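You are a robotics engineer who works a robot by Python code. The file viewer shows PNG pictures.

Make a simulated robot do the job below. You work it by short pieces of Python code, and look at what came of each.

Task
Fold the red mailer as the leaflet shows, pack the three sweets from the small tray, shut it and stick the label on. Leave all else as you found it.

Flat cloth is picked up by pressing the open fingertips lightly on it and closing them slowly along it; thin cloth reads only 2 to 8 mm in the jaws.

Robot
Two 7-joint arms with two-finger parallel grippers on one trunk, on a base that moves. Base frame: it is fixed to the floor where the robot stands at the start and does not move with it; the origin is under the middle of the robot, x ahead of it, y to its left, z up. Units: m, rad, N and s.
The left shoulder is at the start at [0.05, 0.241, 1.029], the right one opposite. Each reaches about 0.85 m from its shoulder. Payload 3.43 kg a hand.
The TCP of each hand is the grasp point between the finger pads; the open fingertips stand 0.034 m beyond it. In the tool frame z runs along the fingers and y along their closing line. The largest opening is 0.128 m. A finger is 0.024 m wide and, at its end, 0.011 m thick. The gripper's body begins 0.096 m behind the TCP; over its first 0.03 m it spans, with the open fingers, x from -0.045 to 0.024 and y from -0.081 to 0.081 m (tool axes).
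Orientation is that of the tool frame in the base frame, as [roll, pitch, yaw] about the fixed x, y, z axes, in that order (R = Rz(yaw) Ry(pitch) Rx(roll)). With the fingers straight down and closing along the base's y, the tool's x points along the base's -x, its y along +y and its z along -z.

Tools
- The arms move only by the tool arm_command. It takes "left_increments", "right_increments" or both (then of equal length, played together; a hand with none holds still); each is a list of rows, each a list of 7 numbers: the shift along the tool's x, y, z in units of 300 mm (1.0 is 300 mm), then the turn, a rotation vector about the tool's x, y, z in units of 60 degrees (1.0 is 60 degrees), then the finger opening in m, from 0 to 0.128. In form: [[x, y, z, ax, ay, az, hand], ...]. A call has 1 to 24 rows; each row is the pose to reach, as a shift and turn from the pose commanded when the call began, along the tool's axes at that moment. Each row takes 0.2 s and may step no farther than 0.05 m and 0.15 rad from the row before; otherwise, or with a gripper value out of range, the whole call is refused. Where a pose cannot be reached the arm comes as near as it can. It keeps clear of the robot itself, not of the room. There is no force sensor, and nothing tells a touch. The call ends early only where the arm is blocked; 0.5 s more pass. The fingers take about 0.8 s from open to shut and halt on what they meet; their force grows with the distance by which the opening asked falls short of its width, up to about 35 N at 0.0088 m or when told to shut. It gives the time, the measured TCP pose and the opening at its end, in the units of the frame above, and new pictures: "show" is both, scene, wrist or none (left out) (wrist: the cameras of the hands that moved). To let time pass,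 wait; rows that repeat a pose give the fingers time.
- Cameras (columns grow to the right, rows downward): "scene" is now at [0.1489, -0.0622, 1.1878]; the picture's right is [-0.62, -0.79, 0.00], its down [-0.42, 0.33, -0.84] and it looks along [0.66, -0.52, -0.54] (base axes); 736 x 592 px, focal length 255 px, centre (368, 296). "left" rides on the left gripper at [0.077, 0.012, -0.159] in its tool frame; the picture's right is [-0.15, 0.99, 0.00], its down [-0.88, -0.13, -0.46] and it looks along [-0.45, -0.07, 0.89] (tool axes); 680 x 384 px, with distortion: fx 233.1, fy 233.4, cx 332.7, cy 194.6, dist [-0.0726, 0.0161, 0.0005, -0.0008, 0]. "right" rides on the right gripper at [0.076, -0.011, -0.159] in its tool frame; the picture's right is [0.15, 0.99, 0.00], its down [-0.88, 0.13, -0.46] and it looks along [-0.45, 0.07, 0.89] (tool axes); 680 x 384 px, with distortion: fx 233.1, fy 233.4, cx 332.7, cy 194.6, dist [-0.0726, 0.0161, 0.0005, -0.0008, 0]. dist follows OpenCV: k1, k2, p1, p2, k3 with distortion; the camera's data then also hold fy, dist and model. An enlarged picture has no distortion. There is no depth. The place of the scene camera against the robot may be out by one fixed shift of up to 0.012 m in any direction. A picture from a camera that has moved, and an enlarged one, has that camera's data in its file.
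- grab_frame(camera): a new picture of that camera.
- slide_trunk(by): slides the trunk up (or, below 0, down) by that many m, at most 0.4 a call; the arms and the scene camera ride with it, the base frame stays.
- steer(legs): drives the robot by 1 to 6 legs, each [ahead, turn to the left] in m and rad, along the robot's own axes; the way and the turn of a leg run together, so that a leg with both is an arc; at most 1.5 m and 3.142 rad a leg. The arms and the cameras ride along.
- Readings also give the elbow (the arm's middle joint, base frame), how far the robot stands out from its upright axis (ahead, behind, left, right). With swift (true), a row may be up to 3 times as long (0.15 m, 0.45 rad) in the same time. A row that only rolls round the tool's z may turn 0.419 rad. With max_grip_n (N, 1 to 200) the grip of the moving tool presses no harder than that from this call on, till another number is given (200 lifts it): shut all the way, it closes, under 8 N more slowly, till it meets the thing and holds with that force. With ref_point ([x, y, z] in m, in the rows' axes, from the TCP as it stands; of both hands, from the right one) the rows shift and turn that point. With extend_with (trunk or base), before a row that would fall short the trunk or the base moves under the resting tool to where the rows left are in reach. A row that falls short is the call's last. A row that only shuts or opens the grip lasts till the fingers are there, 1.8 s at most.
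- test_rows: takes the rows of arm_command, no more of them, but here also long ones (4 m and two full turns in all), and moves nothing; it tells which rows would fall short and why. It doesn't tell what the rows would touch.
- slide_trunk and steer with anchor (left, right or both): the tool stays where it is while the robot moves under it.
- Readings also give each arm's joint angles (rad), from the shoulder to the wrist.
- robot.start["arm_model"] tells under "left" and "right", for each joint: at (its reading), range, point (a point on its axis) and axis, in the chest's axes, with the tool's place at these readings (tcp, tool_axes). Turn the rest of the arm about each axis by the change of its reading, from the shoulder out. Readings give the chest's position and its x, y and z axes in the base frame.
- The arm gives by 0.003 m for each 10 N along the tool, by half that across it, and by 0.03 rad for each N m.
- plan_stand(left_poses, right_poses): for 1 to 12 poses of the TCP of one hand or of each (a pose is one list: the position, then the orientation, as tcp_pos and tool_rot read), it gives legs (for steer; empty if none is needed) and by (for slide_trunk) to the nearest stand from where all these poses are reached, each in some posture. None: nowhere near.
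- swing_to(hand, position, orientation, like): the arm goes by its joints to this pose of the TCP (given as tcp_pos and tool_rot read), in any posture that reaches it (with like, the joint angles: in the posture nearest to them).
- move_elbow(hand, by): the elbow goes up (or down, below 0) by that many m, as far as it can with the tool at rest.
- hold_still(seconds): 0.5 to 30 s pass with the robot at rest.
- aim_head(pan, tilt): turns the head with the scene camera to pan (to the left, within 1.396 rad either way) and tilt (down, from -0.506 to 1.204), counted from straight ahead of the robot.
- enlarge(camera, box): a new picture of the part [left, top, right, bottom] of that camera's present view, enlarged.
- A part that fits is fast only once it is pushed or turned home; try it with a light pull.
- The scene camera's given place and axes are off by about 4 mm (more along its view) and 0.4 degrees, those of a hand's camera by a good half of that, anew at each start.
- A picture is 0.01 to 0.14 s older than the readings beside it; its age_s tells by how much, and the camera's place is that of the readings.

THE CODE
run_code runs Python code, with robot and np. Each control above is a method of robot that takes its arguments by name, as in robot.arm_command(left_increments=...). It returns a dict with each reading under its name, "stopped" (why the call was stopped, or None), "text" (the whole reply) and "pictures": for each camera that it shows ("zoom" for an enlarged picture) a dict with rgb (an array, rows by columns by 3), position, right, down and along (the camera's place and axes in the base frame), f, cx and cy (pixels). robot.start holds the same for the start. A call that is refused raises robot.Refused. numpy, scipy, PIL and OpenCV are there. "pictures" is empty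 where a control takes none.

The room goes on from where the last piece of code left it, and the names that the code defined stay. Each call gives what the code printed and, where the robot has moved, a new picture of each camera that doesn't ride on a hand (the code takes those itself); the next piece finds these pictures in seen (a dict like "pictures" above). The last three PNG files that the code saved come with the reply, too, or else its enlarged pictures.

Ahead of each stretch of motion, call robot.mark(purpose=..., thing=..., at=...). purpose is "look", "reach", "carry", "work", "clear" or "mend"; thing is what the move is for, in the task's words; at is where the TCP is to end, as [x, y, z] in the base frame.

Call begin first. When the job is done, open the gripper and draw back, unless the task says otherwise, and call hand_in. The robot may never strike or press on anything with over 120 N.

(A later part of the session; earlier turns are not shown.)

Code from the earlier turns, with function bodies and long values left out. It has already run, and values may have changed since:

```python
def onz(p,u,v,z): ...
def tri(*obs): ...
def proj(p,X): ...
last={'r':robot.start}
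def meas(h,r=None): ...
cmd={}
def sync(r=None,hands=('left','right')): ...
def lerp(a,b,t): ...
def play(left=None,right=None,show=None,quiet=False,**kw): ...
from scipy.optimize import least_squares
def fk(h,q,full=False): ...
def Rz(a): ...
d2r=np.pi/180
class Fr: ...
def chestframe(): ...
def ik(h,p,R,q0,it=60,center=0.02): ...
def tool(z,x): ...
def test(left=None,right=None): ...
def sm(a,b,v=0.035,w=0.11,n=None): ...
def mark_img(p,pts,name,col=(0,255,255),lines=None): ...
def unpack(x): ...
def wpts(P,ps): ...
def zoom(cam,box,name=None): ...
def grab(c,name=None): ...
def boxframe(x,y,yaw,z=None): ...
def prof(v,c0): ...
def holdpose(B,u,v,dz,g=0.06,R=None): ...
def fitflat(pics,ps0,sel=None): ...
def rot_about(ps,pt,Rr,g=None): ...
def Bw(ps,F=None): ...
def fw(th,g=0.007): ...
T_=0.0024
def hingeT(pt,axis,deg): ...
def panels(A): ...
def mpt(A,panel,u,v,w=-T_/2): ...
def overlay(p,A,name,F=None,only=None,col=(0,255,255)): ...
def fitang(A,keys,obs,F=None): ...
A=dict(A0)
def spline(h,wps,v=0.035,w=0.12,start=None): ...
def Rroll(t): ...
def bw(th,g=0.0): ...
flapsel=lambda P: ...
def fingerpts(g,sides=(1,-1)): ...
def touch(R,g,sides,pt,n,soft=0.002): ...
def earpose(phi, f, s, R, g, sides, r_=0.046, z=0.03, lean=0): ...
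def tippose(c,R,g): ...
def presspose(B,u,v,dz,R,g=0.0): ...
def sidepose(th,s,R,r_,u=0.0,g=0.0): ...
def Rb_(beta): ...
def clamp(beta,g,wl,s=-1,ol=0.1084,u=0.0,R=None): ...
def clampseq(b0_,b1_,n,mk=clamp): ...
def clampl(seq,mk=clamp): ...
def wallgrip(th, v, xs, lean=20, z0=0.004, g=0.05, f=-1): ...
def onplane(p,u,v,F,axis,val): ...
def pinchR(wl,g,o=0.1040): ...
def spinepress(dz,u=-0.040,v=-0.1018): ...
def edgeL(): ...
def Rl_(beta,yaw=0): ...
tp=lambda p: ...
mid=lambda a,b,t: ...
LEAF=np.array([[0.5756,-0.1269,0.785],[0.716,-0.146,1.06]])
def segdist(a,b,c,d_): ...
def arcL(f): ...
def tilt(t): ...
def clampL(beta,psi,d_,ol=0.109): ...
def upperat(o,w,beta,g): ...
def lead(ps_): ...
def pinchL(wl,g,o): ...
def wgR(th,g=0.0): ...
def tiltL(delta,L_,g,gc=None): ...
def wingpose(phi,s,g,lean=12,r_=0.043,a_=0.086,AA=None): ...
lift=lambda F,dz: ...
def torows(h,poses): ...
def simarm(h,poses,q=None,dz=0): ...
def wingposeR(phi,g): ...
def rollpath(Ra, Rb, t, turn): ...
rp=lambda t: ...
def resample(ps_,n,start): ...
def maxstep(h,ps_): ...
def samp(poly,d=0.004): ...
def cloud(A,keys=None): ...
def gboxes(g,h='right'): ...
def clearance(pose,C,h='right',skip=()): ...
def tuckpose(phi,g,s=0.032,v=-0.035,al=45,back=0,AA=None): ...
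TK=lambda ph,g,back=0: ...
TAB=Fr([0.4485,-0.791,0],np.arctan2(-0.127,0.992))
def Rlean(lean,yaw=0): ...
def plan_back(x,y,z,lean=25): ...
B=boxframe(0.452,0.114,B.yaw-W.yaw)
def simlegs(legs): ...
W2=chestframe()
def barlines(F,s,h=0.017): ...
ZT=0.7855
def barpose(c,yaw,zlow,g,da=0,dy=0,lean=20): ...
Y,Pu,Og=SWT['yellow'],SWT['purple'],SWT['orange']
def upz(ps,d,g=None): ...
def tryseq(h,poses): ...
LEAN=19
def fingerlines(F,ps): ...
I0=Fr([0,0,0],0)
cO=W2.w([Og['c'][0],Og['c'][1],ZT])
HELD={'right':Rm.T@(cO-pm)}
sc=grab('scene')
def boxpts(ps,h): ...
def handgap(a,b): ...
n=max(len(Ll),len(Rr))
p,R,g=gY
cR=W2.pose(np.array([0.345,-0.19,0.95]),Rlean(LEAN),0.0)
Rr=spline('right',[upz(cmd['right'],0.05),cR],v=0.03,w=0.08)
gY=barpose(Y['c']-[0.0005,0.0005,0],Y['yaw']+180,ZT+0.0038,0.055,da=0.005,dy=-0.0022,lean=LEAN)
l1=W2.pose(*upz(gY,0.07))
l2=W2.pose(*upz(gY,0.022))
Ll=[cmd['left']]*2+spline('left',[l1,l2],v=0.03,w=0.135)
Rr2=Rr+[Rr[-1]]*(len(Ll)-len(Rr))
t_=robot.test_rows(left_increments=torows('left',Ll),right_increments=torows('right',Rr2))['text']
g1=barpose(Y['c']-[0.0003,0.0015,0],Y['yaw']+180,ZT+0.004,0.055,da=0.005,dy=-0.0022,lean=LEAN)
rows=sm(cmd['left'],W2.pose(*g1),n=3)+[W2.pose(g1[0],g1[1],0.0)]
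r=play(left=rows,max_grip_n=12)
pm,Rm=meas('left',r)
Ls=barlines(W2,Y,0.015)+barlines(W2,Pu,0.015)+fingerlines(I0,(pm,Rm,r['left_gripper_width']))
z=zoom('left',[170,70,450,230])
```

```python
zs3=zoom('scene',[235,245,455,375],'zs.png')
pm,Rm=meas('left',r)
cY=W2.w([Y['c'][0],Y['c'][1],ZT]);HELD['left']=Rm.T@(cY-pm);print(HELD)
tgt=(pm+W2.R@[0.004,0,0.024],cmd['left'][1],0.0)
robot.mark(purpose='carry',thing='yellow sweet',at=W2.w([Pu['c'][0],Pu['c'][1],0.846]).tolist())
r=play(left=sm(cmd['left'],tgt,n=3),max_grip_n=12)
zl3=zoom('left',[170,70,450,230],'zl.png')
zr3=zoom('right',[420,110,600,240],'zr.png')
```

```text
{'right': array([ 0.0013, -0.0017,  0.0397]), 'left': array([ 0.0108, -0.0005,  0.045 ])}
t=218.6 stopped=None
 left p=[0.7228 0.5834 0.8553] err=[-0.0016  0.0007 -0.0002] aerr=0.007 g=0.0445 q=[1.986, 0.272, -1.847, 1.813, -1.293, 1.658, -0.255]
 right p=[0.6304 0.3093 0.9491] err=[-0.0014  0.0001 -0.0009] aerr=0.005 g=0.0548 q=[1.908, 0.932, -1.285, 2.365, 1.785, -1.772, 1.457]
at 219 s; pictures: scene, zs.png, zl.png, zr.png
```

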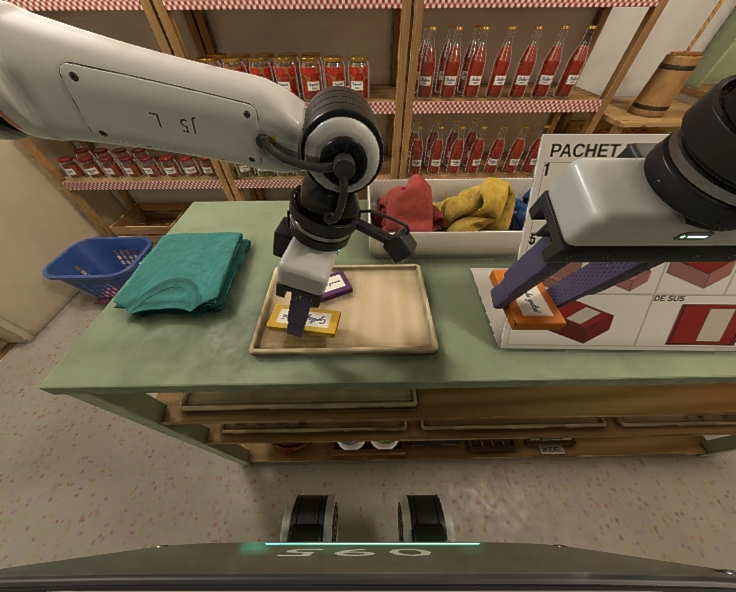

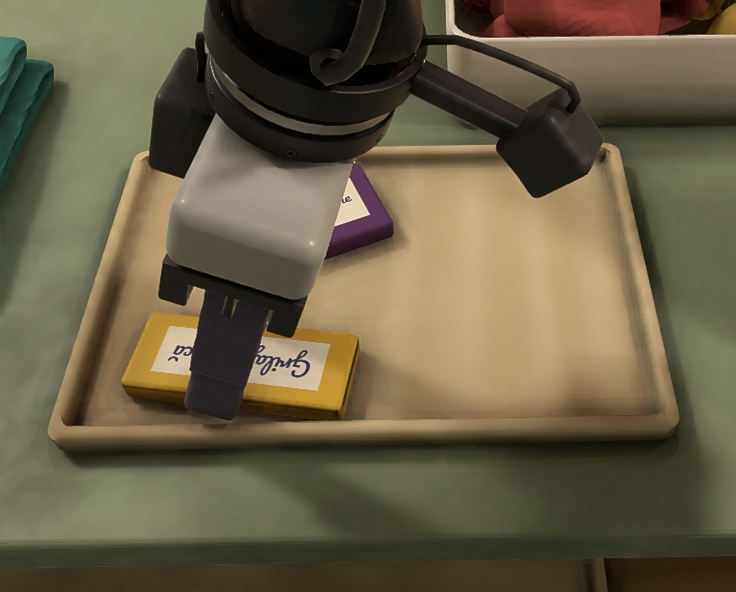

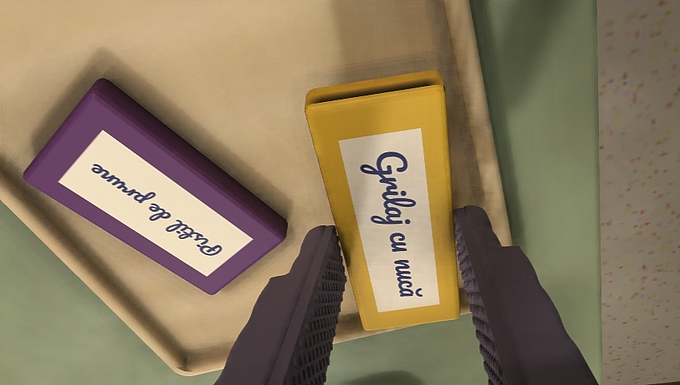

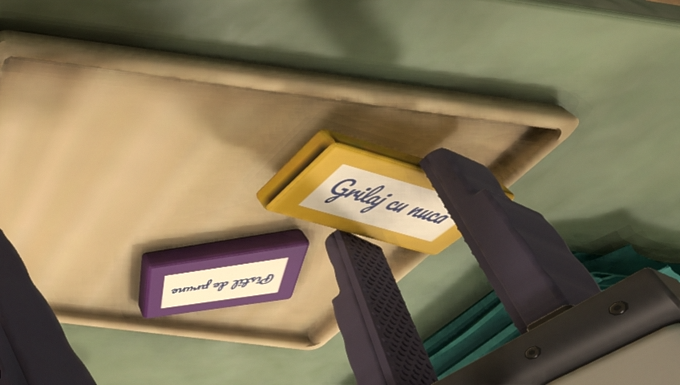

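```python
pm,Rm=meas('left',r)
lp=[(206,277),(58,182),(103,129),(253,238)];rp=[(277,292),(161,308),(164,275),(289,257)]
print([tri((zl3,*a),(zr3,*b))[0][2].round(4) for a,b in zip(lp,rp)])
def cyaw(P):
    l1=(P[1]-P[0]+P[2]-P[3])/2;return P.mean(0),np.degrees(np.arctan2(l1[1],l1[0]))
c,yw=cyaw(np.array([W2.l(onz(zl3,*uv,0.8008)) for uv in lp]));print(c,yw,cyaw(np.array([W2.l(onz(zr3,*uv,0.8008)) for uv in rp])))
Pu.update(c=c,yaw=yw,Wd=0.055,L=0.09)
zY=(pm+Rm@HELD['left'])[2]+0.015;print('yellow top',zY)
cy,ywY=cyaw(np.array([W2.l(onz(zl3,*uv,zY)) for uv in [(377,312),(338,140),(421,128),(439,305)]]));print(cy,ywY,W2.l(pm+Rm@HELD['left']))
print('back rim',[W2.l(onz(zl3,*uv,0.795)).round(4) for uv in((20,185),(100,280),(178,348))])
HELD['left']=Rm.T@(W2.w([cy[0],cy[1],zY-0.015])-pm)
Rcur=W2.R.T@Rm;Rt=Rz((yw-ywY)*d2r)@(W2.R.T@cmd['left'][1])
ax=Rz((yw+180)*d2r)@[1,0,0]
def putY(dz): return (np.array([c[0],c[1],0.8006+dz])-ax*0.002-Rt@HELD['left'],Rt,0.0)
rows=spline('left',[W2.pose(*putY(0.009))],v=0.022,w=0.1)+sm(W2.pose(*putY(0.009)),W2.pose(*putY(0.002)),n=2)
print(len(rows),maxstep('left',rows),handgap(rows[-1],(cR[0],cR[1],0.055)));test(left=rows)
```

```text
[np.float64(0.7918), np.float64(0.7969), np.float64(0.796), np.float64(0.795)]
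[0.4883 0.0759 0.8008] -65.26312070992091 (array([0.4842, 0.0745, 0.8008]), np.float64(-65.6212893117373))
yellow top 0.8243102134802586
[0.3953 0.0968 0.8243] -97.90501144022029 [0.3961 0.0991 0.8093]
back rim [array([0.5376, 0.0517, 0.795 ]), array([0.5411, 0.1056, 0.795 ]), array([0.5342, 0.1614, 0.795 ])]
9 (np.float64(0.015444268926094056), 0.09188846247095821) (np.float64(128.3), 'L', 'body')
left every row is in reach
at 219 s; pictures: scene
```

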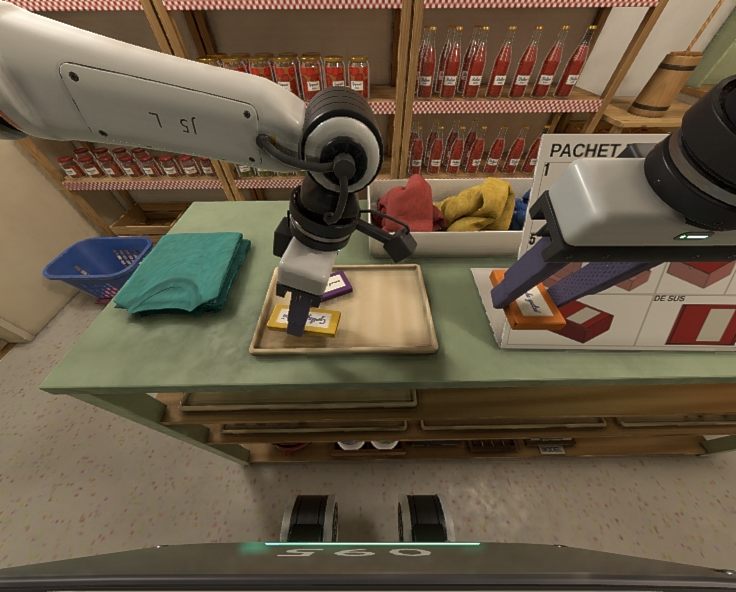

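```python
r=play(left=rows,max_grip_n=12)
pm,Rm=meas('left',r);print(W2.l(pm+Rm@HELD['left']))
Ls=barlines(W2,Pu,0.015)
z=zoom('left',[210,70,450,230]);mark_img(z,None,'zl.png',(0,255,255),Ls)
z=zoom('scene',[255,235,415,345]);mark_img(z,None,'zs.png',(0,255,255),Ls)
```

```text
t=220.7 stopped=None
 left p=[0.8143 0.5486 0.85  ] err=[0.0009 0.0011 0.0014] aerr=0.006 g=0.0445 q=[1.869, 0.072, -1.901, 1.162, -1.215, 1.752, -0.126]
 right p=[0.6304 0.3093 0.949 ] err=[-0.0014  0.0001 -0.001 ] aerr=0.005 g=0.0548 q=[1.908, 0.934, -1.285, 2.365, 1.785, -1.772, 1.457]
[0.4899 0.0754 0.804 ]
at 221 s; pictures: scene, zl.png, zs.png
```

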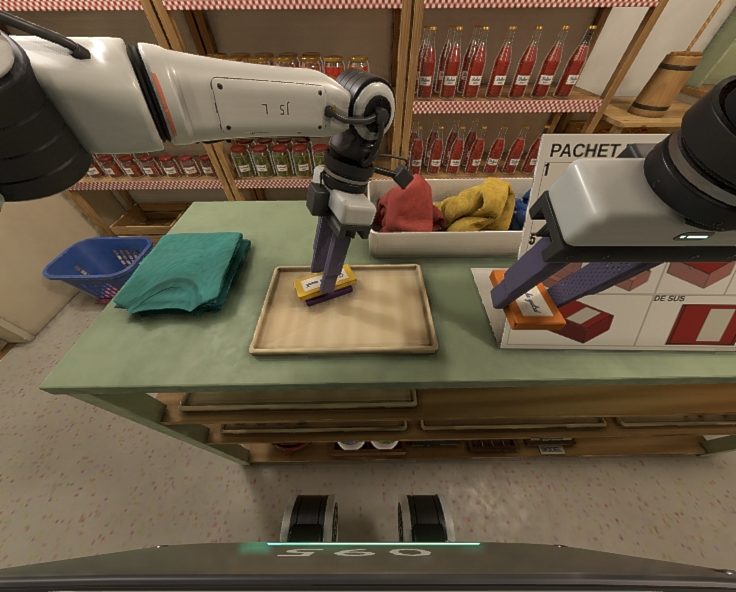

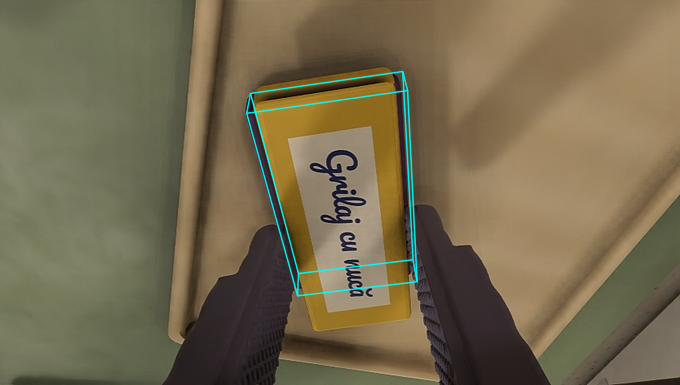

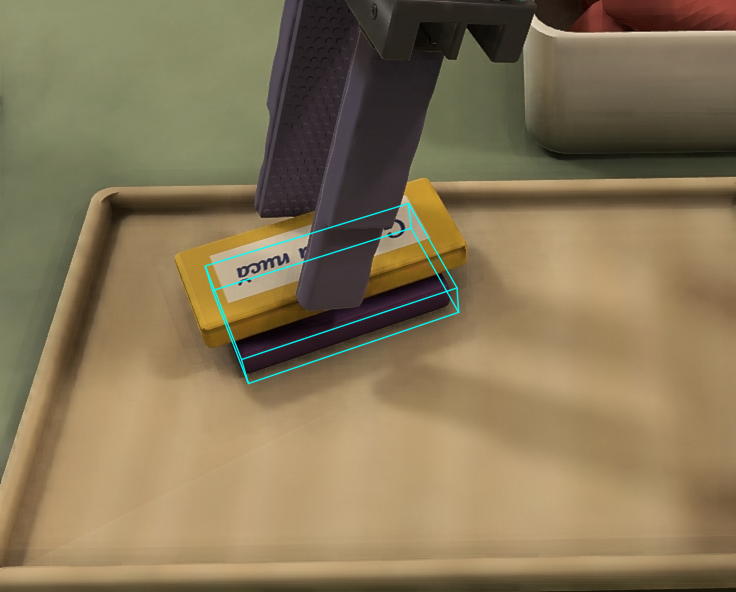

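```python
a=upz(cmd['left'],-0.003)
gP=barpose(Pu['c']+np.array([0.0005,0,0]),Pu['yaw']+180,0.7885,0.067,da=-0.001,lean=LEAN)
rows=[a,(a[0],a[1],0.067)]
rows+=sm(rows[-1],W2.pose(*gP),n=4)
robot.mark(purpose='reach',thing='purple sweet with the yellow one on it',at=W2.w(gP[0]).tolist())
r=play(left=rows,max_grip_n=14)
pm,Rm=meas('left',r);print((pm+Rm@[0.012,0,0.034]).round(4))
z=zoom('left',[210,70,450,230],'zl.png')
z=zoom('scene',[255,235,415,345],'zs.png')
```

```text
t=222.8 stopped=None
 left p=[0.8153 0.5422 0.8251] err=[ 0.0001 -0.0009  0.0005] aerr=0.004 g=0.0664 q=[1.84, 0.049, -1.941, 1.148, -1.216, 1.703, -0.124]
 right p=[0.6303 0.3092 0.9489] err=[-0.0015 -0.     -0.0011] aerr=0.005 g=0.0548 q=[1.909, 0.932, -1.285, 2.363, 1.787, -1.773, 1.457]
[0.8154 0.5421 0.789 ]
at 223 s; pictures: scene, zl.png, zs.png
```

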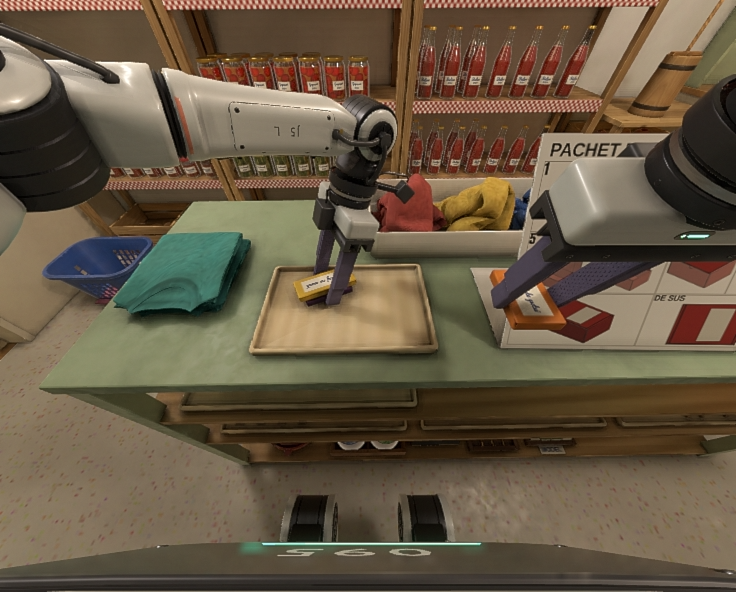

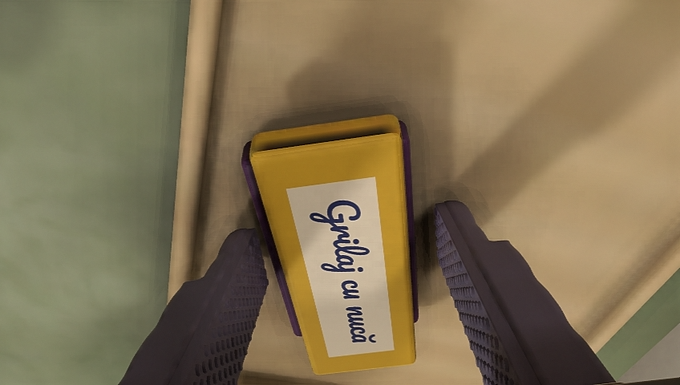

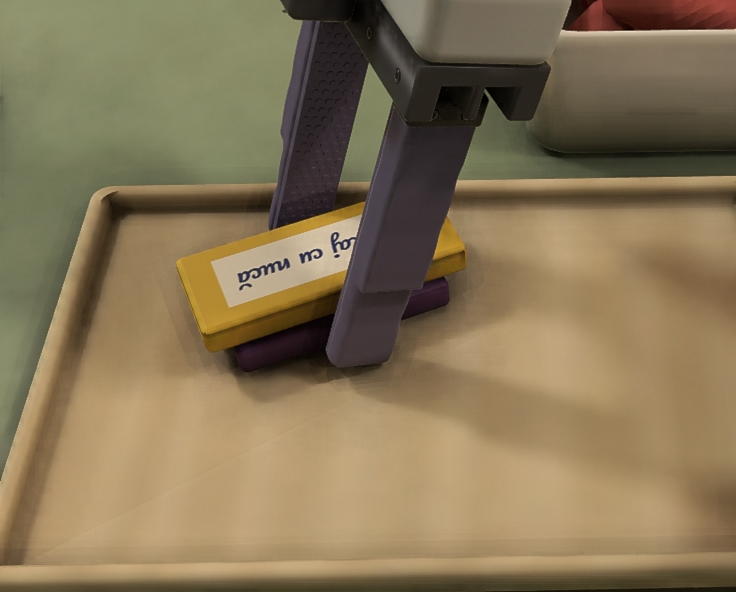

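```python
a=cmd['left'];b=(a[0]+W2.R@[0.001,0.0005,0],a[1],0.0)
r=play(left=[(a[0],a[1],0.0)],max_grip_n=16)
pm,Rm=meas('left',r);HELD['left']=Rm.T@(W2.w([Pu['c'][0],Pu['c'][1],ZT])-pm);print(HELD)
z0=zoom('left',[210,70,450,230],'zl0.png')
robot.mark(purpose='carry',thing='purple and yellow sweets',at=W2.w([0.37,0.14,0.935]).tolist())
r=play(left=sm(cmd['left'],upz(cmd['left'],0.03),n=3),max_grip_n=16)
z=zoom('left',[210,70,450,230],'zl.png')
z=zoom('scene',[255,225,415,335],'zs.png')
```

```text
t=224.1 stopped=None
 left p=[0.8154 0.5421 0.8248] err=[ 0.0002 -0.001   0.0002] aerr=0.004 g=0.0542 q=[1.84, 0.049, -1.941, 1.148, -1.218, 1.703, -0.126]
 right p=[0.6304 0.3093 0.9489] err=[-0.0014  0.0001 -0.0011] aerr=0.005 g=0.0548 q=[1.909, 0.932, -1.285, 2.363, 1.787, -1.773, 1.457]
{'right': array([ 0.0013, -0.0017,  0.0397]), 'left': array([0.0036, 0.0004, 0.0403])}
t=225.1 stopped=None
 left p=[0.8157 0.5435 0.854 ] err=[ 0.0005  0.0004 -0.0006] aerr=0.002 g=0.0542 q=[1.885, 0.051, -1.913, 1.136, -1.194, 1.754, -0.14]
 right p=[0.6304 0.3092 0.9489] err=[-0.0014 -0.     -0.0011] aerr=0.005 g=0.0548 q=[1.909, 0.932, -1.285, 2.363, 1.787, -1.773, 1.457]
at 225 s; pictures: scene, zl0.png, zl.png, zs.png
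```

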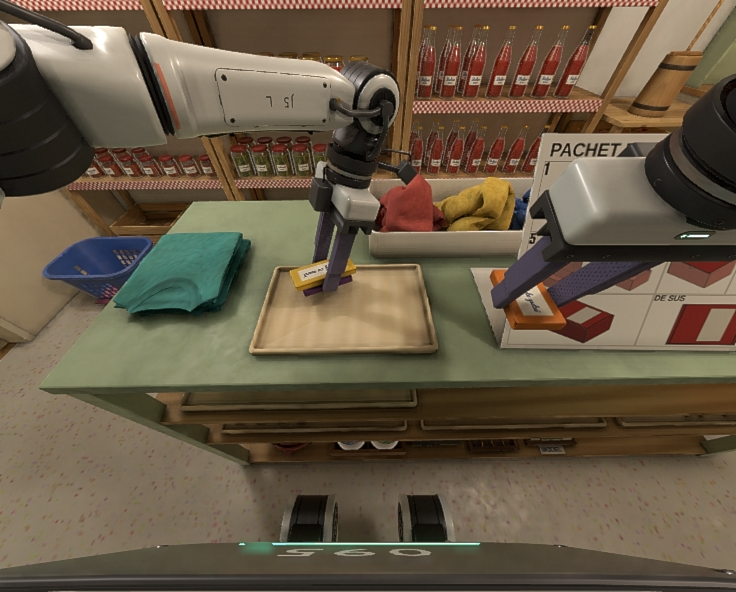

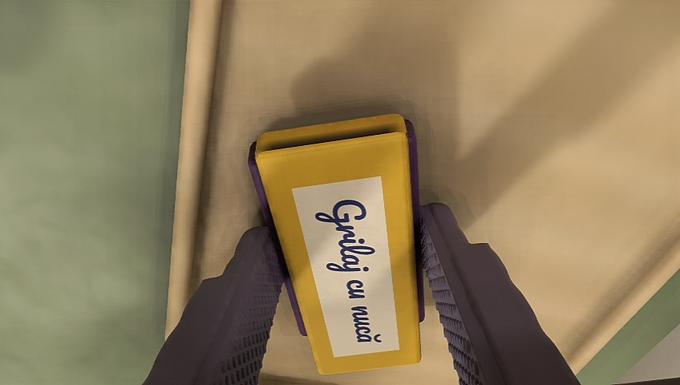

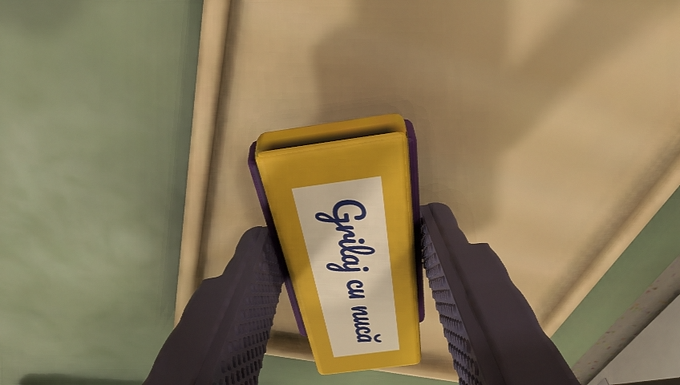

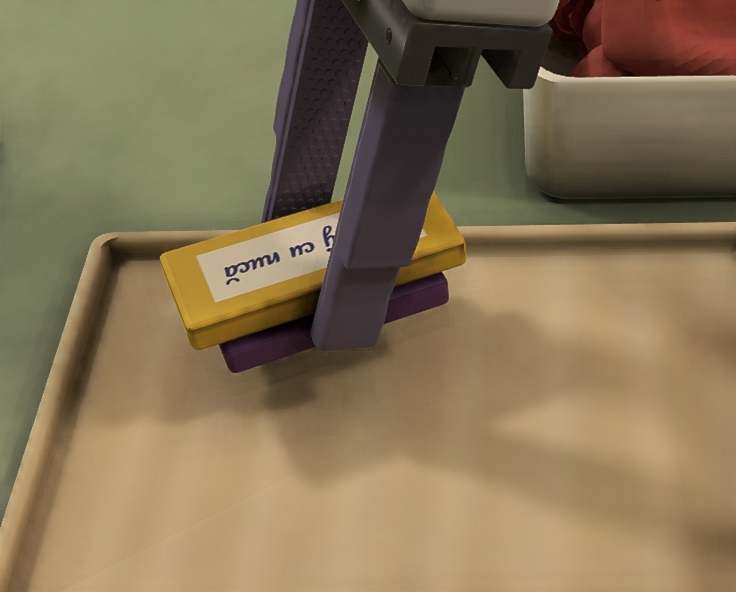

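```python
cL=W2.pose(np.array([0.36,0.14,0.945]),Rlean(LEAN),0.0)
a=cmd['left']
ts=np.r_[0.4,0.7,0.9,np.ones(14),0.9,0.7,0.4];ts=np.cumsum(ts)/ts.sum()
rows=[]
for t in ts:
    p,R,g=lerp(a,cL,t);p=p.copy();p[2]=a[0][2]+(cL[0][2]-a[0][2])*np.sin(t*np.pi/2);p+=W2.R@[0,0.03,0]*np.sin(np.pi*t);rows.append((p,R,0.0))
print(maxstep('left',rows),min(handgap((x[0],x[1],0.055),(cR[0],cR[1],0.055))[0] for x in rows),[round(float(np.degrees(np.arccos(-x[1][2,2]))),1) for x in rows[::5]])
t_=robot.test_rows(left_increments=torows('left',rows))['text'];print(t_)
if 'short' not in t_:
    r=play(left=rows,max_grip_n=16)
    z=zoom('left',[210,70,450,230],'zl.png');print(r['text'])
```

```text
(np.float64(0.013774059768426947), 0.11125201761528761) 70.3 [19.0, 19.0, 19.0, 19.0]
every row is in reach
t=229.4 stopped=None
 left p=[0.6951 0.6339 0.9443] err=[ 0.0005  0.0004 -0.0007] aerr=0.002 g=0.0542 q=[2.11, 0.752, -1.552, 2.279, -1.354, 1.593, -1.607]
 right p=[0.6304 0.3092 0.9489] err=[-0.0014 -0.     -0.0011] aerr=0.005 g=0.0548 q=[1.909, 0.932, -1.283, 2.363, 1.787, -1.773, 1.457]
t: 229.4
left_tcp_pos: [0.6951, 0.6339, 0.9443]
left_tool_rot: [-3.141, 0.332, 2.998]
left_gripper_width: 0.0542
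left_joint angles: [2.11, 0.752, -1.552, 2.279, -1.354, 1.593, -1.607]
left_elbow: [0.6334, 0.9449, 1.1485]
right_tcp_pos: [0.6304, 0.3092, 0.9489]
right_tool_rot: [3.141, 0.329, 2.991]
right_gripper_width: 0.0548
right_joint angles: [1.909, 0.932, -1.283, 2.363, 1.787, -1.773, 1.457]
right_elbow: [0.4808, 0.042, 1.0934]
left joints allow a turn about the tool's z of: [1.396, -4.712]
trunk travel left (down, up): [-0.195, 0.206]
robot x, y, heading: [0.3191, 0.5521, -0.145]
stands out: [0.382, 0.28, 0.497, 0.543]
chest position: [0.3187, 0.5483, 1.023]
chest axes: [[0.9893, -0.1457, -0.0001], [0.1457, 0.9893, 0.0], [0.0001, 0.0, 1.0]]
head pan, tilt: [0.0, 0.85]
at 229 s; pictures: scene, zl.png
```

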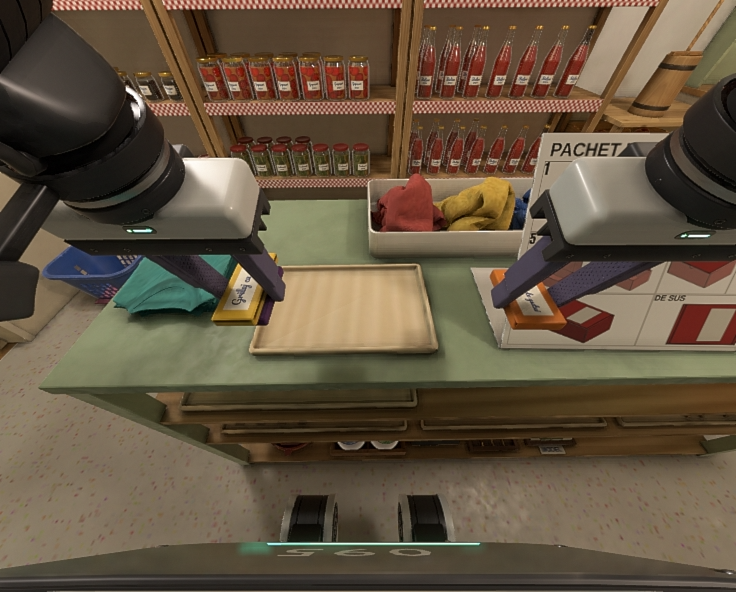

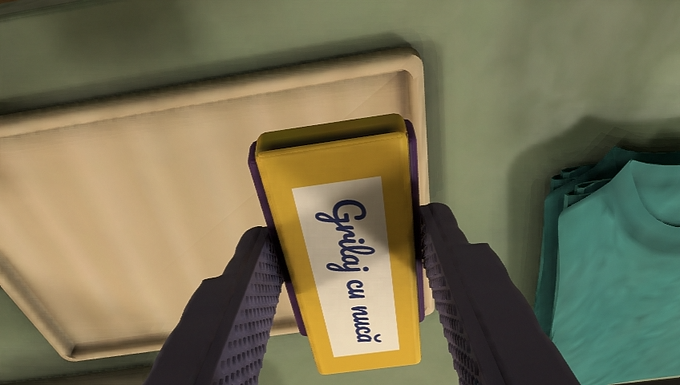

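```python
print(TAB.l(B.o),(B.yaw-TAB.yaw)/d2r)
def simF(h,poses,F,q=None,zc=1.024,start=None):
    q=np.array(last['r'][h+'_joint angles']) if q is None else q;out=[]
    for ps_ in poses:
        p,R,_=F.loc(ps_);q,e=ik(h,p-[0,0,zc],R,q,it=25);pts=fk(h,q,True)[2]+[0,0,zc];out.append((q,e,F.w(pts[3]),F.w(pts[5])))
    return out
print([TAB.l(x).round(3) for x in LEAF])
def rep(h,keys,F,start,q=None):
    cur=start
    for name,k in keys:
        rows=spline(h,[k],start=cur);o=simF(h,rows,F,q);q=o[-1][0];cur=k
        dl=min(min(segdist(x[2],x[3],*LEAF),segdist(x[3],p[0],*LEAF)) for x,p in zip(o,rows))
        print(' ',h,name,'err %.3f'%max(x[1] for x in o),q.round(2),'el',TAB.l(o[-1][2]).round(2),'wr',TAB.l(o[-1][3]).round(2),'leaf %.2f'%dl)
    return q
def inbox(h,u,v,w,g=0.0):
    R=Rlean(LEAN);return (np.array([u,v,w])-R@HELD[h],R,g)
Rsh=lambda lean:tool([np.sin(lean*d2r),0,-np.cos(lean*d2r)],[0,-1,0])
for (n_,t_,h_) in((-0.30,0.42,0),(-0.30,0.36,0)):
    F=Fr(TAB.w([n_,t_,0]),TAB.yaw+h_*d2r);print(n_,t_,h_)
    sL=F.pose(*W2.loc(cmd['left']));sR=F.pose(*W2.loc(cmd['right']))
    Rbs=tool([-0.14,-0.81,-0.57],[1,0,0])
    rep('left',[('over',Bw(inbox('left',0,0.04,0.09))),('in',Bw(inbox('left',0.005,0.04,0))),('out',Bw(inbox('left',-0.02,0.1,0.12))),('side',Bw(tippose([0.06,0.17,0.08],Rbs,0))),('back',Bw(tippose([0.085,0.02,0.04],Rbs,0)))],F,sL)
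    Rlab=tool([np.cos(35*d2r),np.sin(35*d2r),-0.18],[np.sin(35*d2r),-np.cos(35*d2r),0])
    rep('right',[('in',Bw(inbox('right',0.005,-0.04,0))),('out',Bw(inbox('right',-0.02,-0.04,0.12))),('tuck',Bw(tippose([0.07,0.02,0.22],Rsh(20),0.05))),('entry',Bw(tippose([-0.04,0.02,0.11],Rsh(24),0.05))),('shut',Bw(tippose([-0.06,0.02,0.06],Rsh(24),0.07))),('label',TAB.pose(*tippose([0.36,0.56,0.86],Rlab,0.03)))],F,sR)
```

```text
[0.1096 0.2595 0.783 ] -11.083027582860113
[array([0.042, 0.675, 0.785]), array([0.183, 0.674, 1.06 ])]
-0.3 0.42 0
  left over err 0.000 [ 1.99 -0.08 -1.61  1.57 -1.49  1.46 -1.68] el [0.03 0.62 1.15] wr [0.03 0.32 1.14] leaf 0.14
  left in err 0.000 [ 1.81 -0.1  -1.72  1.61 -1.67  1.37 -1.6 ] el [0.05 0.61 1.09] wr [0.04 0.31 1.05] leaf 0.15
  left out err 0.000 [ 1.99  0.12 -1.52  1.76 -1.47  1.55 -1.68] el [0.03 0.68 1.15] wr [0.02 0.38 1.17] leaf 0.15
  left side err 0.147 [ 1.94  0.33 -2.37  1.12 -2.86 -1.26 -3.  ] el [0.03 0.75 1.12] wr [0.29 0.62 1.02] leaf 0.01
  left back err 0.142 [ 1.8  -0.02 -2.31  0.92 -2.86 -1.08 -3.  ] el [0.05 0.64 1.08] wr [0.28 0.47 0.98] leaf 0.01
  right in err 0.000 [ 1.73  0.91 -1.67  2.33  1.33 -1.54  1.62] el [-0.05 -0.05  1.06] wr [0.02 0.24 1.04] leaf 0.45
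  right out err 0.000 [ 2.09  0.89 -1.57  2.28  1.75 -1.67  1.58] el [-0.07 -0.05  1.13] wr [-0.    0.24  1.16] leaf 0.45
  right tuck err 0.000 [ 2.26  0.59 -1.69  1.73  1.84 -1.66 -0.27] el [-0.04  0.02  1.19] wr [0.09 0.28 1.26] leaf 0.40
  right entry err 0.000 [ 2.24  0.64 -1.74  2.33  1.71 -1.49  0.27] el [-0.04  0.01  1.18] wr [-0.03  0.31  1.14] leaf 0.39
  right shut err 0.000 [ 2.17  0.59 -1.82  2.44  1.58 -1.44  0.44] el [-0.02  0.02  1.17] wr [-0.05  0.31  1.09] leaf 0.38
  right label err 0.000 [ 1.64  0.15 -2.03  1.52 -0.15 -0.73  0.48] el [0.06 0.15 1.04] wr [0.14 0.41 0.91] leaf 0.24
-0.3 0.36 0
  left over err 0.000 [ 1.99  0.11 -1.61  1.77 -1.49  1.46 -1.67] el [0.03 0.62 1.15] wr [0.03 0.32 1.14] leaf 0.18
  left in err 0.000 [ 1.86  0.09 -1.76  1.82 -1.67  1.33 -1.58] el [0.05 0.61 1.11] wr [0.04 0.31 1.05] leaf 0.16
  left out err 0.000 [ 2.05  0.32 -1.57  1.93 -1.42  1.5  -1.71] el [0.02 0.68 1.16] wr [0.02 0.38 1.17] leaf 0.16
  left side err 0.172 [ 1.95  0.43 -2.41  1.11 -2.86 -1.36 -3.  ] el [0.02 0.72 1.12] wr [0.29 0.62 1.02] leaf 0.01
  left back err 0.168 [ 1.84  0.13 -2.32  1.05 -2.86 -1.11 -3.  ] el [0.05 0.63 1.09] wr [0.28 0.47 0.98] leaf 0.02
  right in err 0.000 [ 1.75  0.68 -1.68  2.26  1.36 -1.55  1.78] el [-0.   -0.06  1.07] wr [0.02 0.24 1.04] leaf 0.45
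  right out err 0.000 [ 2.06  0.66 -1.54  2.21  1.75 -1.66  1.74] el [-0.02 -0.06  1.14] wr [-0.    0.24  1.16] leaf 0.45
  right tuck err 0.000 [ 2.24  0.42 -1.66  1.64  1.84 -1.66 -0.18] el [-0.02  0.01  1.2 ] wr [0.09 0.28 1.26] leaf 0.40
  right entry err 0.000 [ 2.21  0.41 -1.71  2.21  1.73 -1.49  0.38] el [-0.01  0.01  1.2 ] wr [-0.03  0.31  1.14] leaf 0.39
  right shut err 0.000 [ 2.15  0.35 -1.78  2.31  1.62 -1.43  0.54] el [0.   0.03 1.18] wr [-0.05  0.31  1.09] leaf 0.38
  right label err 0.000 [ 1.67 -0.06 -2.1   1.35 -0.06 -0.74  0.55] el [0.06 0.15 1.05] wr [0.14 0.41 0.91] leaf 0.24
at 229 s; pictures: none, as the robot has not moved
```

```python
for (n_,t_,h_) in((-0.31,0.40,0),(-0.31,0.35,0)):
    F=Fr(TAB.w([n_,t_,0]),TAB.yaw+h_*d2r);print(n_,t_,h_)
    sL=F.pose(*W2.loc(cmd['left']))
    for pit in(40,50):
        Rbs=tool([0,-np.cos(pit*d2r),-np.sin(pit*d2r)],[-1,0,0])
        rep('left',[('in',Bw(inbox('left',0.005,0.04,0))),('out',Bw(inbox('left',-0.02,0.06,0.10))),('side',Bw(tippose([0.05,0.15,0.09],Rbs,0))),('back',Bw(tippose([0.085,0.03,0.035],Rbs,0)))],F,sL)
legs=[[-0.28,float(-88.9*d2r)],[0.92,0.0],[0.265,float(90*d2r)]]
S=simlegs(legs);print(S[39].round(3),S[79].round(3),S[-1].round(3))
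```

```text
-0.31 0.4 0
  left in err 0.000 [ 1.82 -0.04 -1.74  1.65 -1.67  1.35 -1.62] el [0.04 0.61 1.1 ] wr [0.04 0.31 1.05] leaf 0.16
  left out err 0.000 [ 1.99  0.06 -1.57  1.72 -1.49  1.5  -1.66] el [0.02 0.64 1.15] wr [0.02 0.34 1.15] leaf 0.16
  left side err 0.000 [ 1.43  0.59 -1.28  1.42 -1.    1.26 -2.58] el [0.01 0.8  0.99] wr [0.23 0.6  1.05] leaf 0.02
  left back err 0.000 [ 1.38  0.26 -1.36  1.2  -1.1   1.1  -2.57] el [0.04 0.7  0.97] wr [0.24 0.48 0.99] leaf 0.02
  left in err 0.000 [ 1.82 -0.04 -1.74  1.65 -1.67  1.35 -1.62] el [0.04 0.61 1.1 ] wr [0.04 0.31 1.05] leaf 0.16
  left out err 0.000 [ 1.99  0.06 -1.57  1.72 -1.49  1.5  -1.66] el [0.02 0.64 1.15] wr [0.02 0.34 1.15] leaf 0.16
  left side err 0.000 [ 1.54  0.53 -1.34  1.41 -1.09  1.33 -2.47] el [0.02 0.78 1.02] wr [0.22 0.57 1.08] leaf 0.04
  left back err 0.000 [ 1.48  0.19 -1.42  1.17 -1.19  1.18 -2.44] el [0.05 0.68 1.  ] wr [0.23 0.44 1.02] leaf 0.05
-0.31 0.35 0
  left in err 0.000 [ 1.83  0.12 -1.75  1.82 -1.69  1.35 -1.62] el [0.04 0.61 1.1 ] wr [0.04 0.31 1.05] leaf 0.16
  left out err 0.000 [ 1.99  0.22 -1.58  1.87 -1.48  1.49 -1.67] el [0.02 0.64 1.15] wr [0.02 0.34 1.15] leaf 0.16
  left side err 0.000 [ 1.43  0.7  -1.29  1.42 -0.94  1.32 -2.67] el [-0.01  0.78  1.  ] wr [0.23 0.6  1.05] leaf 0.03
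  left back err 0.000 [ 1.38  0.39 -1.37  1.28 -1.05  1.13 -2.61] el [0.03 0.69 0.97] wr [0.24 0.48 0.99] leaf 0.03
  left in err 0.000 [ 1.83  0.12 -1.75  1.82 -1.69  1.35 -1.62] el [0.04 0.61 1.1 ] wr [0.04 0.31 1.05] leaf 0.16
  left out err 0.000 [ 1.99  0.22 -1.58  1.87 -1.48  1.49 -1.67] el [0.02 0.64 1.15] wr [0.02 0.34 1.15] leaf 0.16
  left side err 0.000 [ 1.55  0.65 -1.37  1.44 -1.03  1.36 -2.55] el [-0.    0.76  1.02] wr [0.22 0.57 1.08] leaf 0.05
  left back err 0.000 [ 1.49  0.33 -1.44  1.28 -1.13  1.19 -2.48] el [0.04 0.67 1.  ] wr [0.23 0.44 1.02] leaf 0.06
[-0.476  1.492 -1.57 ] [-0.476  0.572 -1.57 ] [-0.307  0.404  0.   ]
at 229 s; pictures: none, as the robot has not moved
```

```python
robot.mark(purpose='carry',thing='three sweets to the red mailer',at=B.w([0,0,0.16]).tolist())
r=robot.steer(legs=[[-0.29,float(-88.9*d2r)]]);last['r']=r;sync(r,('left','right'))
print(r['text'])
F=chestframe();print(TAB.l(F.o),(F.yaw-TAB.yaw)/d2r,{h:cmd[h][2] for h in cmd})
z=zoom('left',[210,70,450,230],'zl.png')
```

```text
t: 233.7
left_tcp_pos: [0.2589, 0.3805, 0.9443]
left_tool_rot: [-3.14, 0.332, 1.453]
left_gripper_width: 0.0542
left_joint angles: [2.117, 0.756, -1.566, 2.279, -1.354, 1.581, -1.62]
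left_elbow: [0.5692, 0.4494, 1.1501]
right_tcp_pos: [-0.0681, 0.4342, 0.9497]
right_tool_rot: [-3.14, 0.328, 1.452]
right_gripper_width: 0.0548
right_joint angles: [1.906, 0.935, -1.286, 2.367, 1.782, -1.77, 1.457]
right_elbow: [-0.3435, 0.5747, 1.0944]
trunk travel left (down, up): [-0.196, 0.205]
robot x, y, heading: [0.1572, 0.748, -1.683]
stands out: [0.383, 0.28, 0.498, 0.544]
chest position: [0.1603, 0.754, 1.0239]
chest axes: [[-0.1121, -0.9937, -0.0003], [0.9937, -0.1121, -0.0001], [0.0001, -0.0003, 1.0]]
head pan, tilt: [0.0, 0.85]
cut short: leg 1
[-0.4821  1.4959  0.    ] -89.14080570795964 {'left': 0.0, 'right': 0.0}
at 234 s; pictures: scene, zl.png
```

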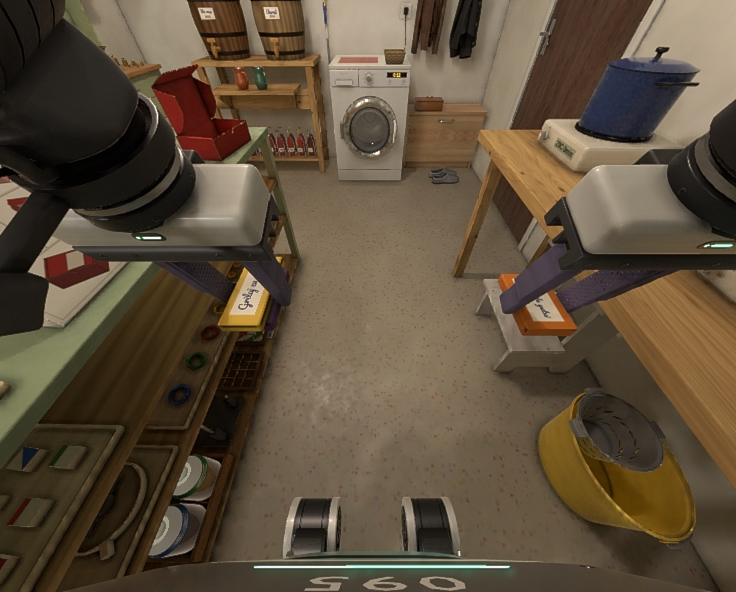

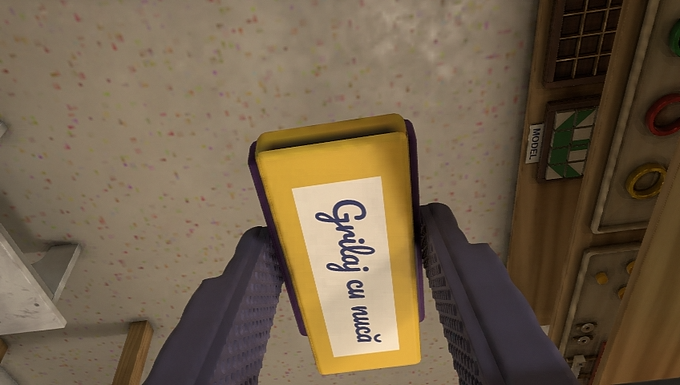

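```python
z=zoom('scene',[520,30,720,190],'z.png')
sc=grab('scene')
for uv,z_ in(((577,171),0.77),((541,143),0.77),((577,128),0.86),((610,140),0.86),((655,135),0.86),((480,131),0.77)):
    print(uv,TAB.l(onz(sc,*uv,z_)).round(3))
legs=[[0.915,float(-1.7*d2r)],[0.262,float(90.84*d2r)]]
S=simlegs(legs);print(S[39].round(3),S[-1].round(3))
```

```text
(577, 171) [-1.183  0.428  0.77 ]
(541, 143) [-1.172  0.163  0.77 ]
(577, 128) [-1.197  0.293  0.86 ]
(610, 140) [-1.241  0.411  0.86 ]
(655, 135) [-1.416  0.363  0.86 ]
(480, 131) [-0.963  0.015  0.77 ]
[-0.482  0.581 -1.585] [-0.317  0.413 -0.   ]
at 234 s; pictures: z.png
```

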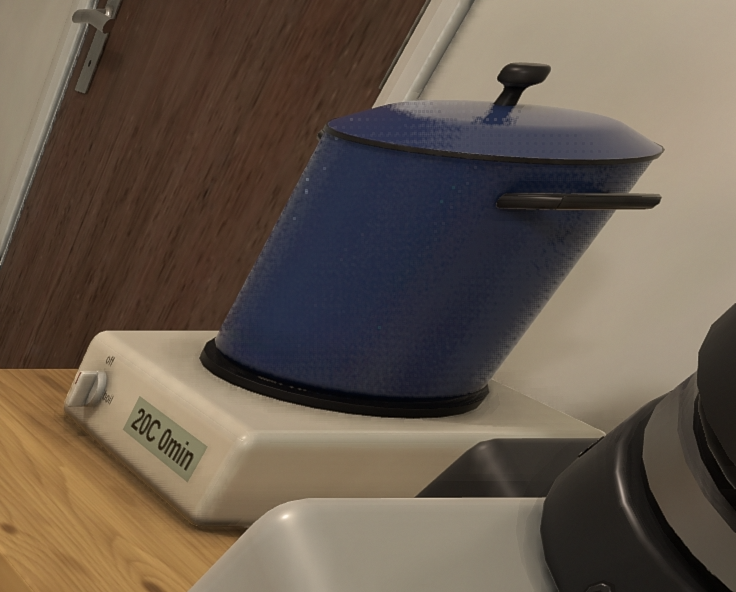

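```python
legs=[[0.93,float(-1.7*d2r)],[0.258,float(90.84*d2r)]]
r=robot.steer(legs=legs);last['r']=r;sync(r,('left','right'))
print(r['text'])
W3=chestframe();print(TAB.l(W3.o),(W3.yaw-TAB.yaw)/d2r)
z=zoom('left',[210,70,450,230],'zl.png')
z=zoom('scene',[330,130,610,380]);overlay(z,A,'z.png')
grab('right','r.png')
```

```text
t: 242.7
left_tcp_pos: [0.5535, -0.2512, 0.9451]
left_tool_rot: [-3.141, 0.33, 3.03]
left_gripper_width: 0.0542
left_joint angles: [2.115, 0.754, -1.564, 2.279, -1.354, 1.583, -1.62]
left_elbow: [0.4824, 0.0577, 1.1499]
right_tcp_pos: [0.5036, -0.5765, 0.949]
right_tool_rot: [3.141, 0.331, 3.031]
right_gripper_width: 0.0548
right_joint angles: [1.904, 0.932, -1.286, 2.367, 1.782, -1.772, 1.459]
right_elbow: [0.3662, -0.8529, 1.0975]
trunk travel left (down, up): [-0.196, 0.205]
robot x, y, heading: [0.1818, -0.35, -0.111]
stands out: [0.382, 0.28, 0.497, 0.543]
chest position: [0.1839, -0.3508, 1.0241]
chest axes: [[0.9943, -0.1066, -0.0001], [0.1066, 0.9943, 0.0], [0.0001, 0.0, 1.0]]
head pan, tilt: [0.0, 0.85]
cut short: leg 2
[-0.3184  0.403   0.    ] 1.1761907711756985
at 243 s; pictures: scene, zl.png, z.png, r.png
```

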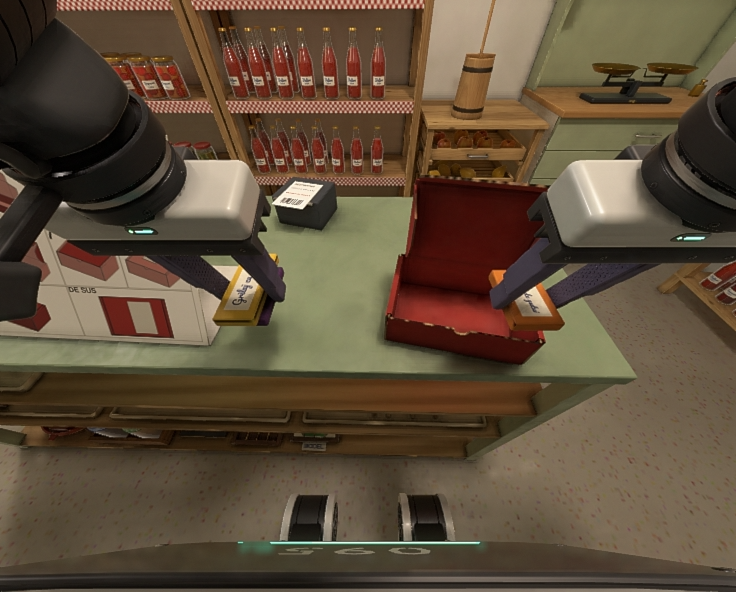

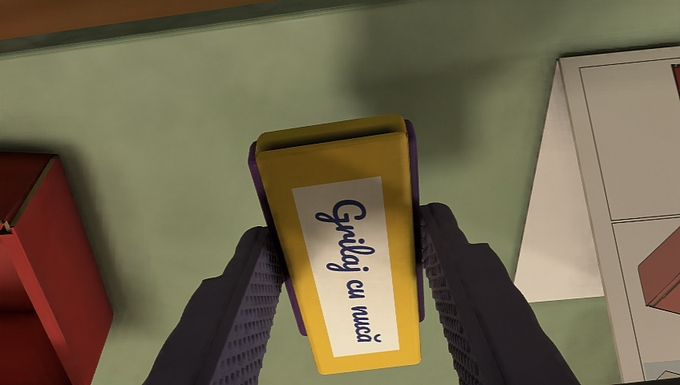

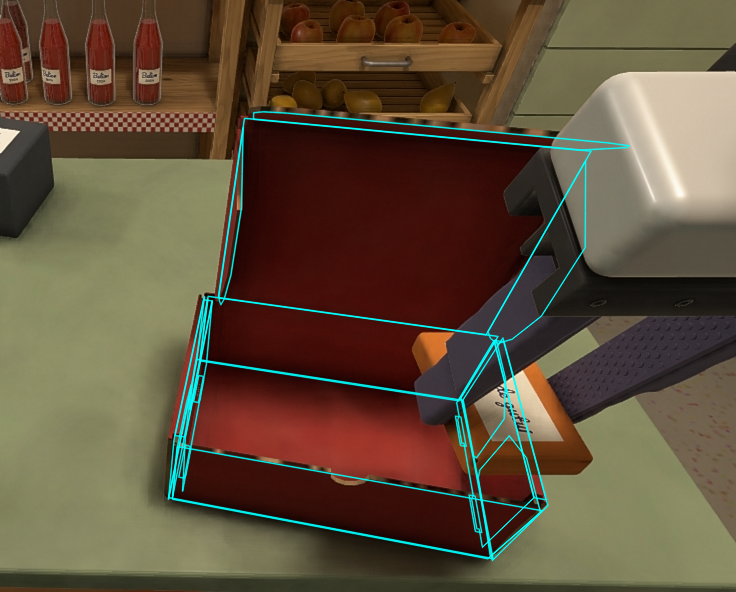

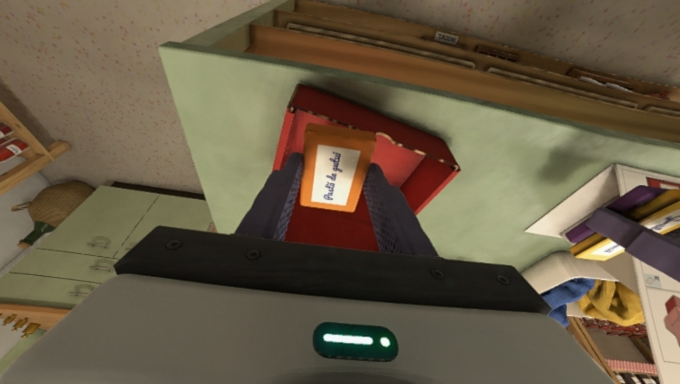

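```python
zb=zoom('scene',[375,240,565,375],'zb.png')
zlab=zoom('scene',[258,165,348,235],'zlab.png')
zlf=zoom('scene',[60,275,230,355],'zlf.png')
```

```text
at 243 s; pictures: zb.png, zlab.png, zlf.png
```

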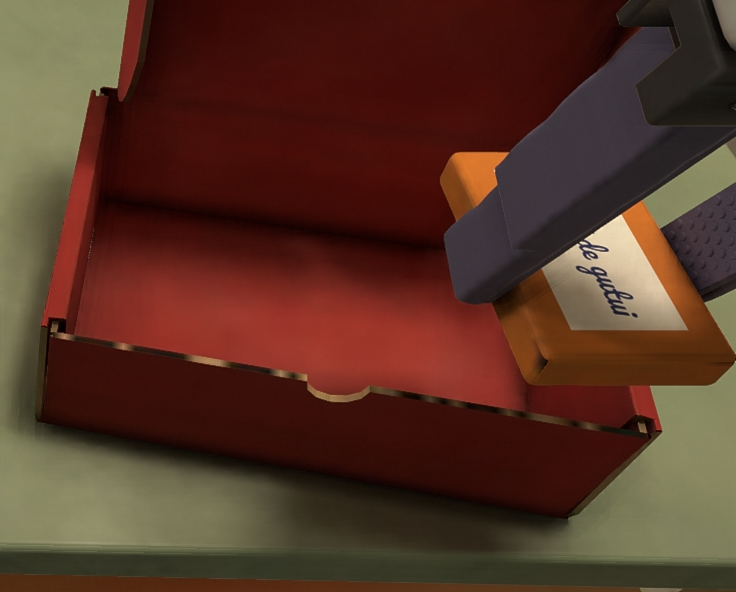

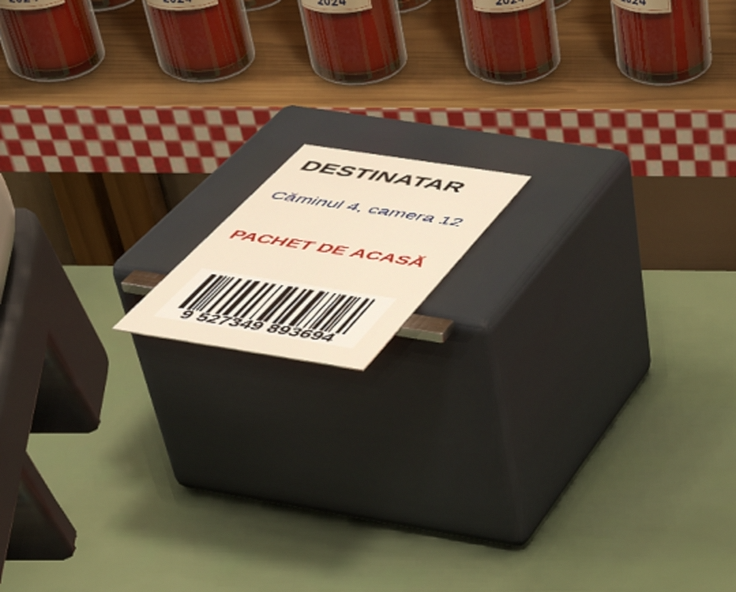

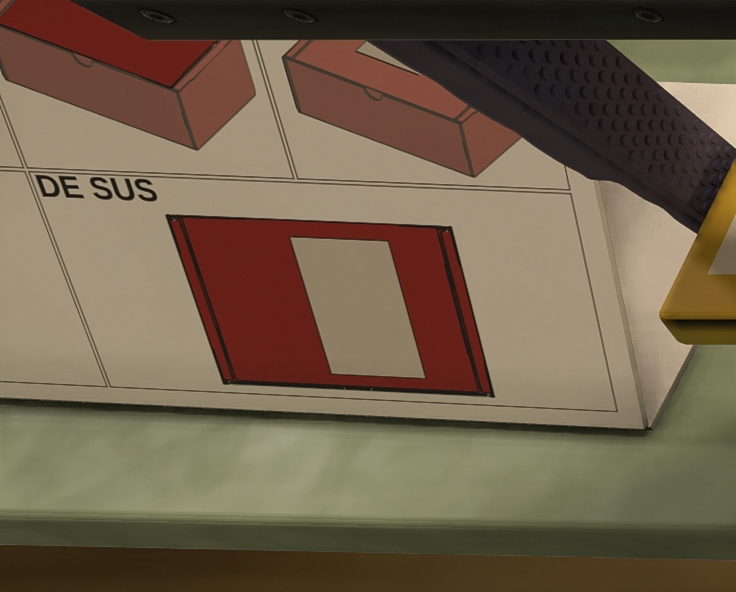

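```python
def fitbox(obs,keys=(),A_=None,show=True):
    A_=dict(A_ or A)
    def mk(x): 
        a=dict(A_);a.update(zip(keys,x[3:]));return Fr(B.o+B.R@[x[0],x[1],0],B.yaw+x[2]),a
    def f(x):
        F,a=mk(x);return np.concatenate([(proj(p,F.w(mpt(a,pn,u,v,w)))[0]-uv) for p,uv,pn,u,v,w in obs])
    s=least_squares(f,[0,0,0]+[A_[k] for k in keys],x_scale=[1e-3,1e-3,1e-2]+[1]*len(keys))
    if show: print('du,dv mm',(s.x[:2]*1000).round(1),'dyaw',round(s.x[2]/d2r,2),dict(zip(keys,s.x[3:].round(1))),s.fun.round(0))
    return mk(s.x)
h_=-T_/2
obs=[(zb,(52,336),'front',-.137,.1045,h_),(zb,(648,435),'front',-.137,-.1045,h_),(zb,(38,421),'base',-.070,.1084,-0.002),(zb,(571,518),'base',-.070,-.1084,-0.002),(zb,(102,89),'back',.138,.1045,h_)]
B,A=fitbox(obs,['front'])
overlay(zb,A,'zb.png',only=['front','back','sp','base'])
C=cloud(A)
for h,v,u in(('right',-0.042,0.008),('left',0.044,0.008)):
    for w in(0.085,0.04,0.001):
        print(h,w,clearance(inbox(h,u,v,w,0.068),C,h,skip=[('base','f')]))
print(B.loc(cmd['right'])[0],B.loc(cmd['left'])[0])
```

```text
du,dv mm [2.6 1.3] dyaw 0.49 {'front': np.float64(86.5)} [ 2. -0.  0.  1. -1.  0. -1. -0. -0.  1.]
right 0.085 [(np.float64(8.7), 'wingR', 'f-1'), (np.float64(14.9), 'tuck', 'body'), (np.float64(23.1), 'inR', 'f-1')]
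right 0.04 [(np.float64(10.0), 'inR', 'f-1'), (np.float64(10.0), 'spR', 'f-1'), (np.float64(11.0), 'wingR', 'body')]
right 0.001 [(np.float64(2.2), 'inR', 'f-1'), (np.float64(2.2), 'spR', 'f-1'), (np.float64(8.1), 'wingR', 'body')]
left 0.085 [(np.float64(6.6), 'wingL', 'f+1'), (np.float64(12.8), 'tuck', 'body'), (np.float64(22.1), 'inL', 'f+1')]
left 0.04 [(np.float64(8.2), 'inL', 'f+1'), (np.float64(8.2), 'spL', 'f+1'), (np.float64(10.0), 'wingL', 'body')]
left 0.001 [(np.float64(-1.1), 'inL', 'f+1'), (np.float64(-1.1), 'spL', 'f+1'), (np.float64(5.4), 'sideL', 'f+1')]
[-0.0761 -0.0555  0.166 ] [-0.1285  0.2694  0.1621]
at 243 s; pictures: zb.png
```

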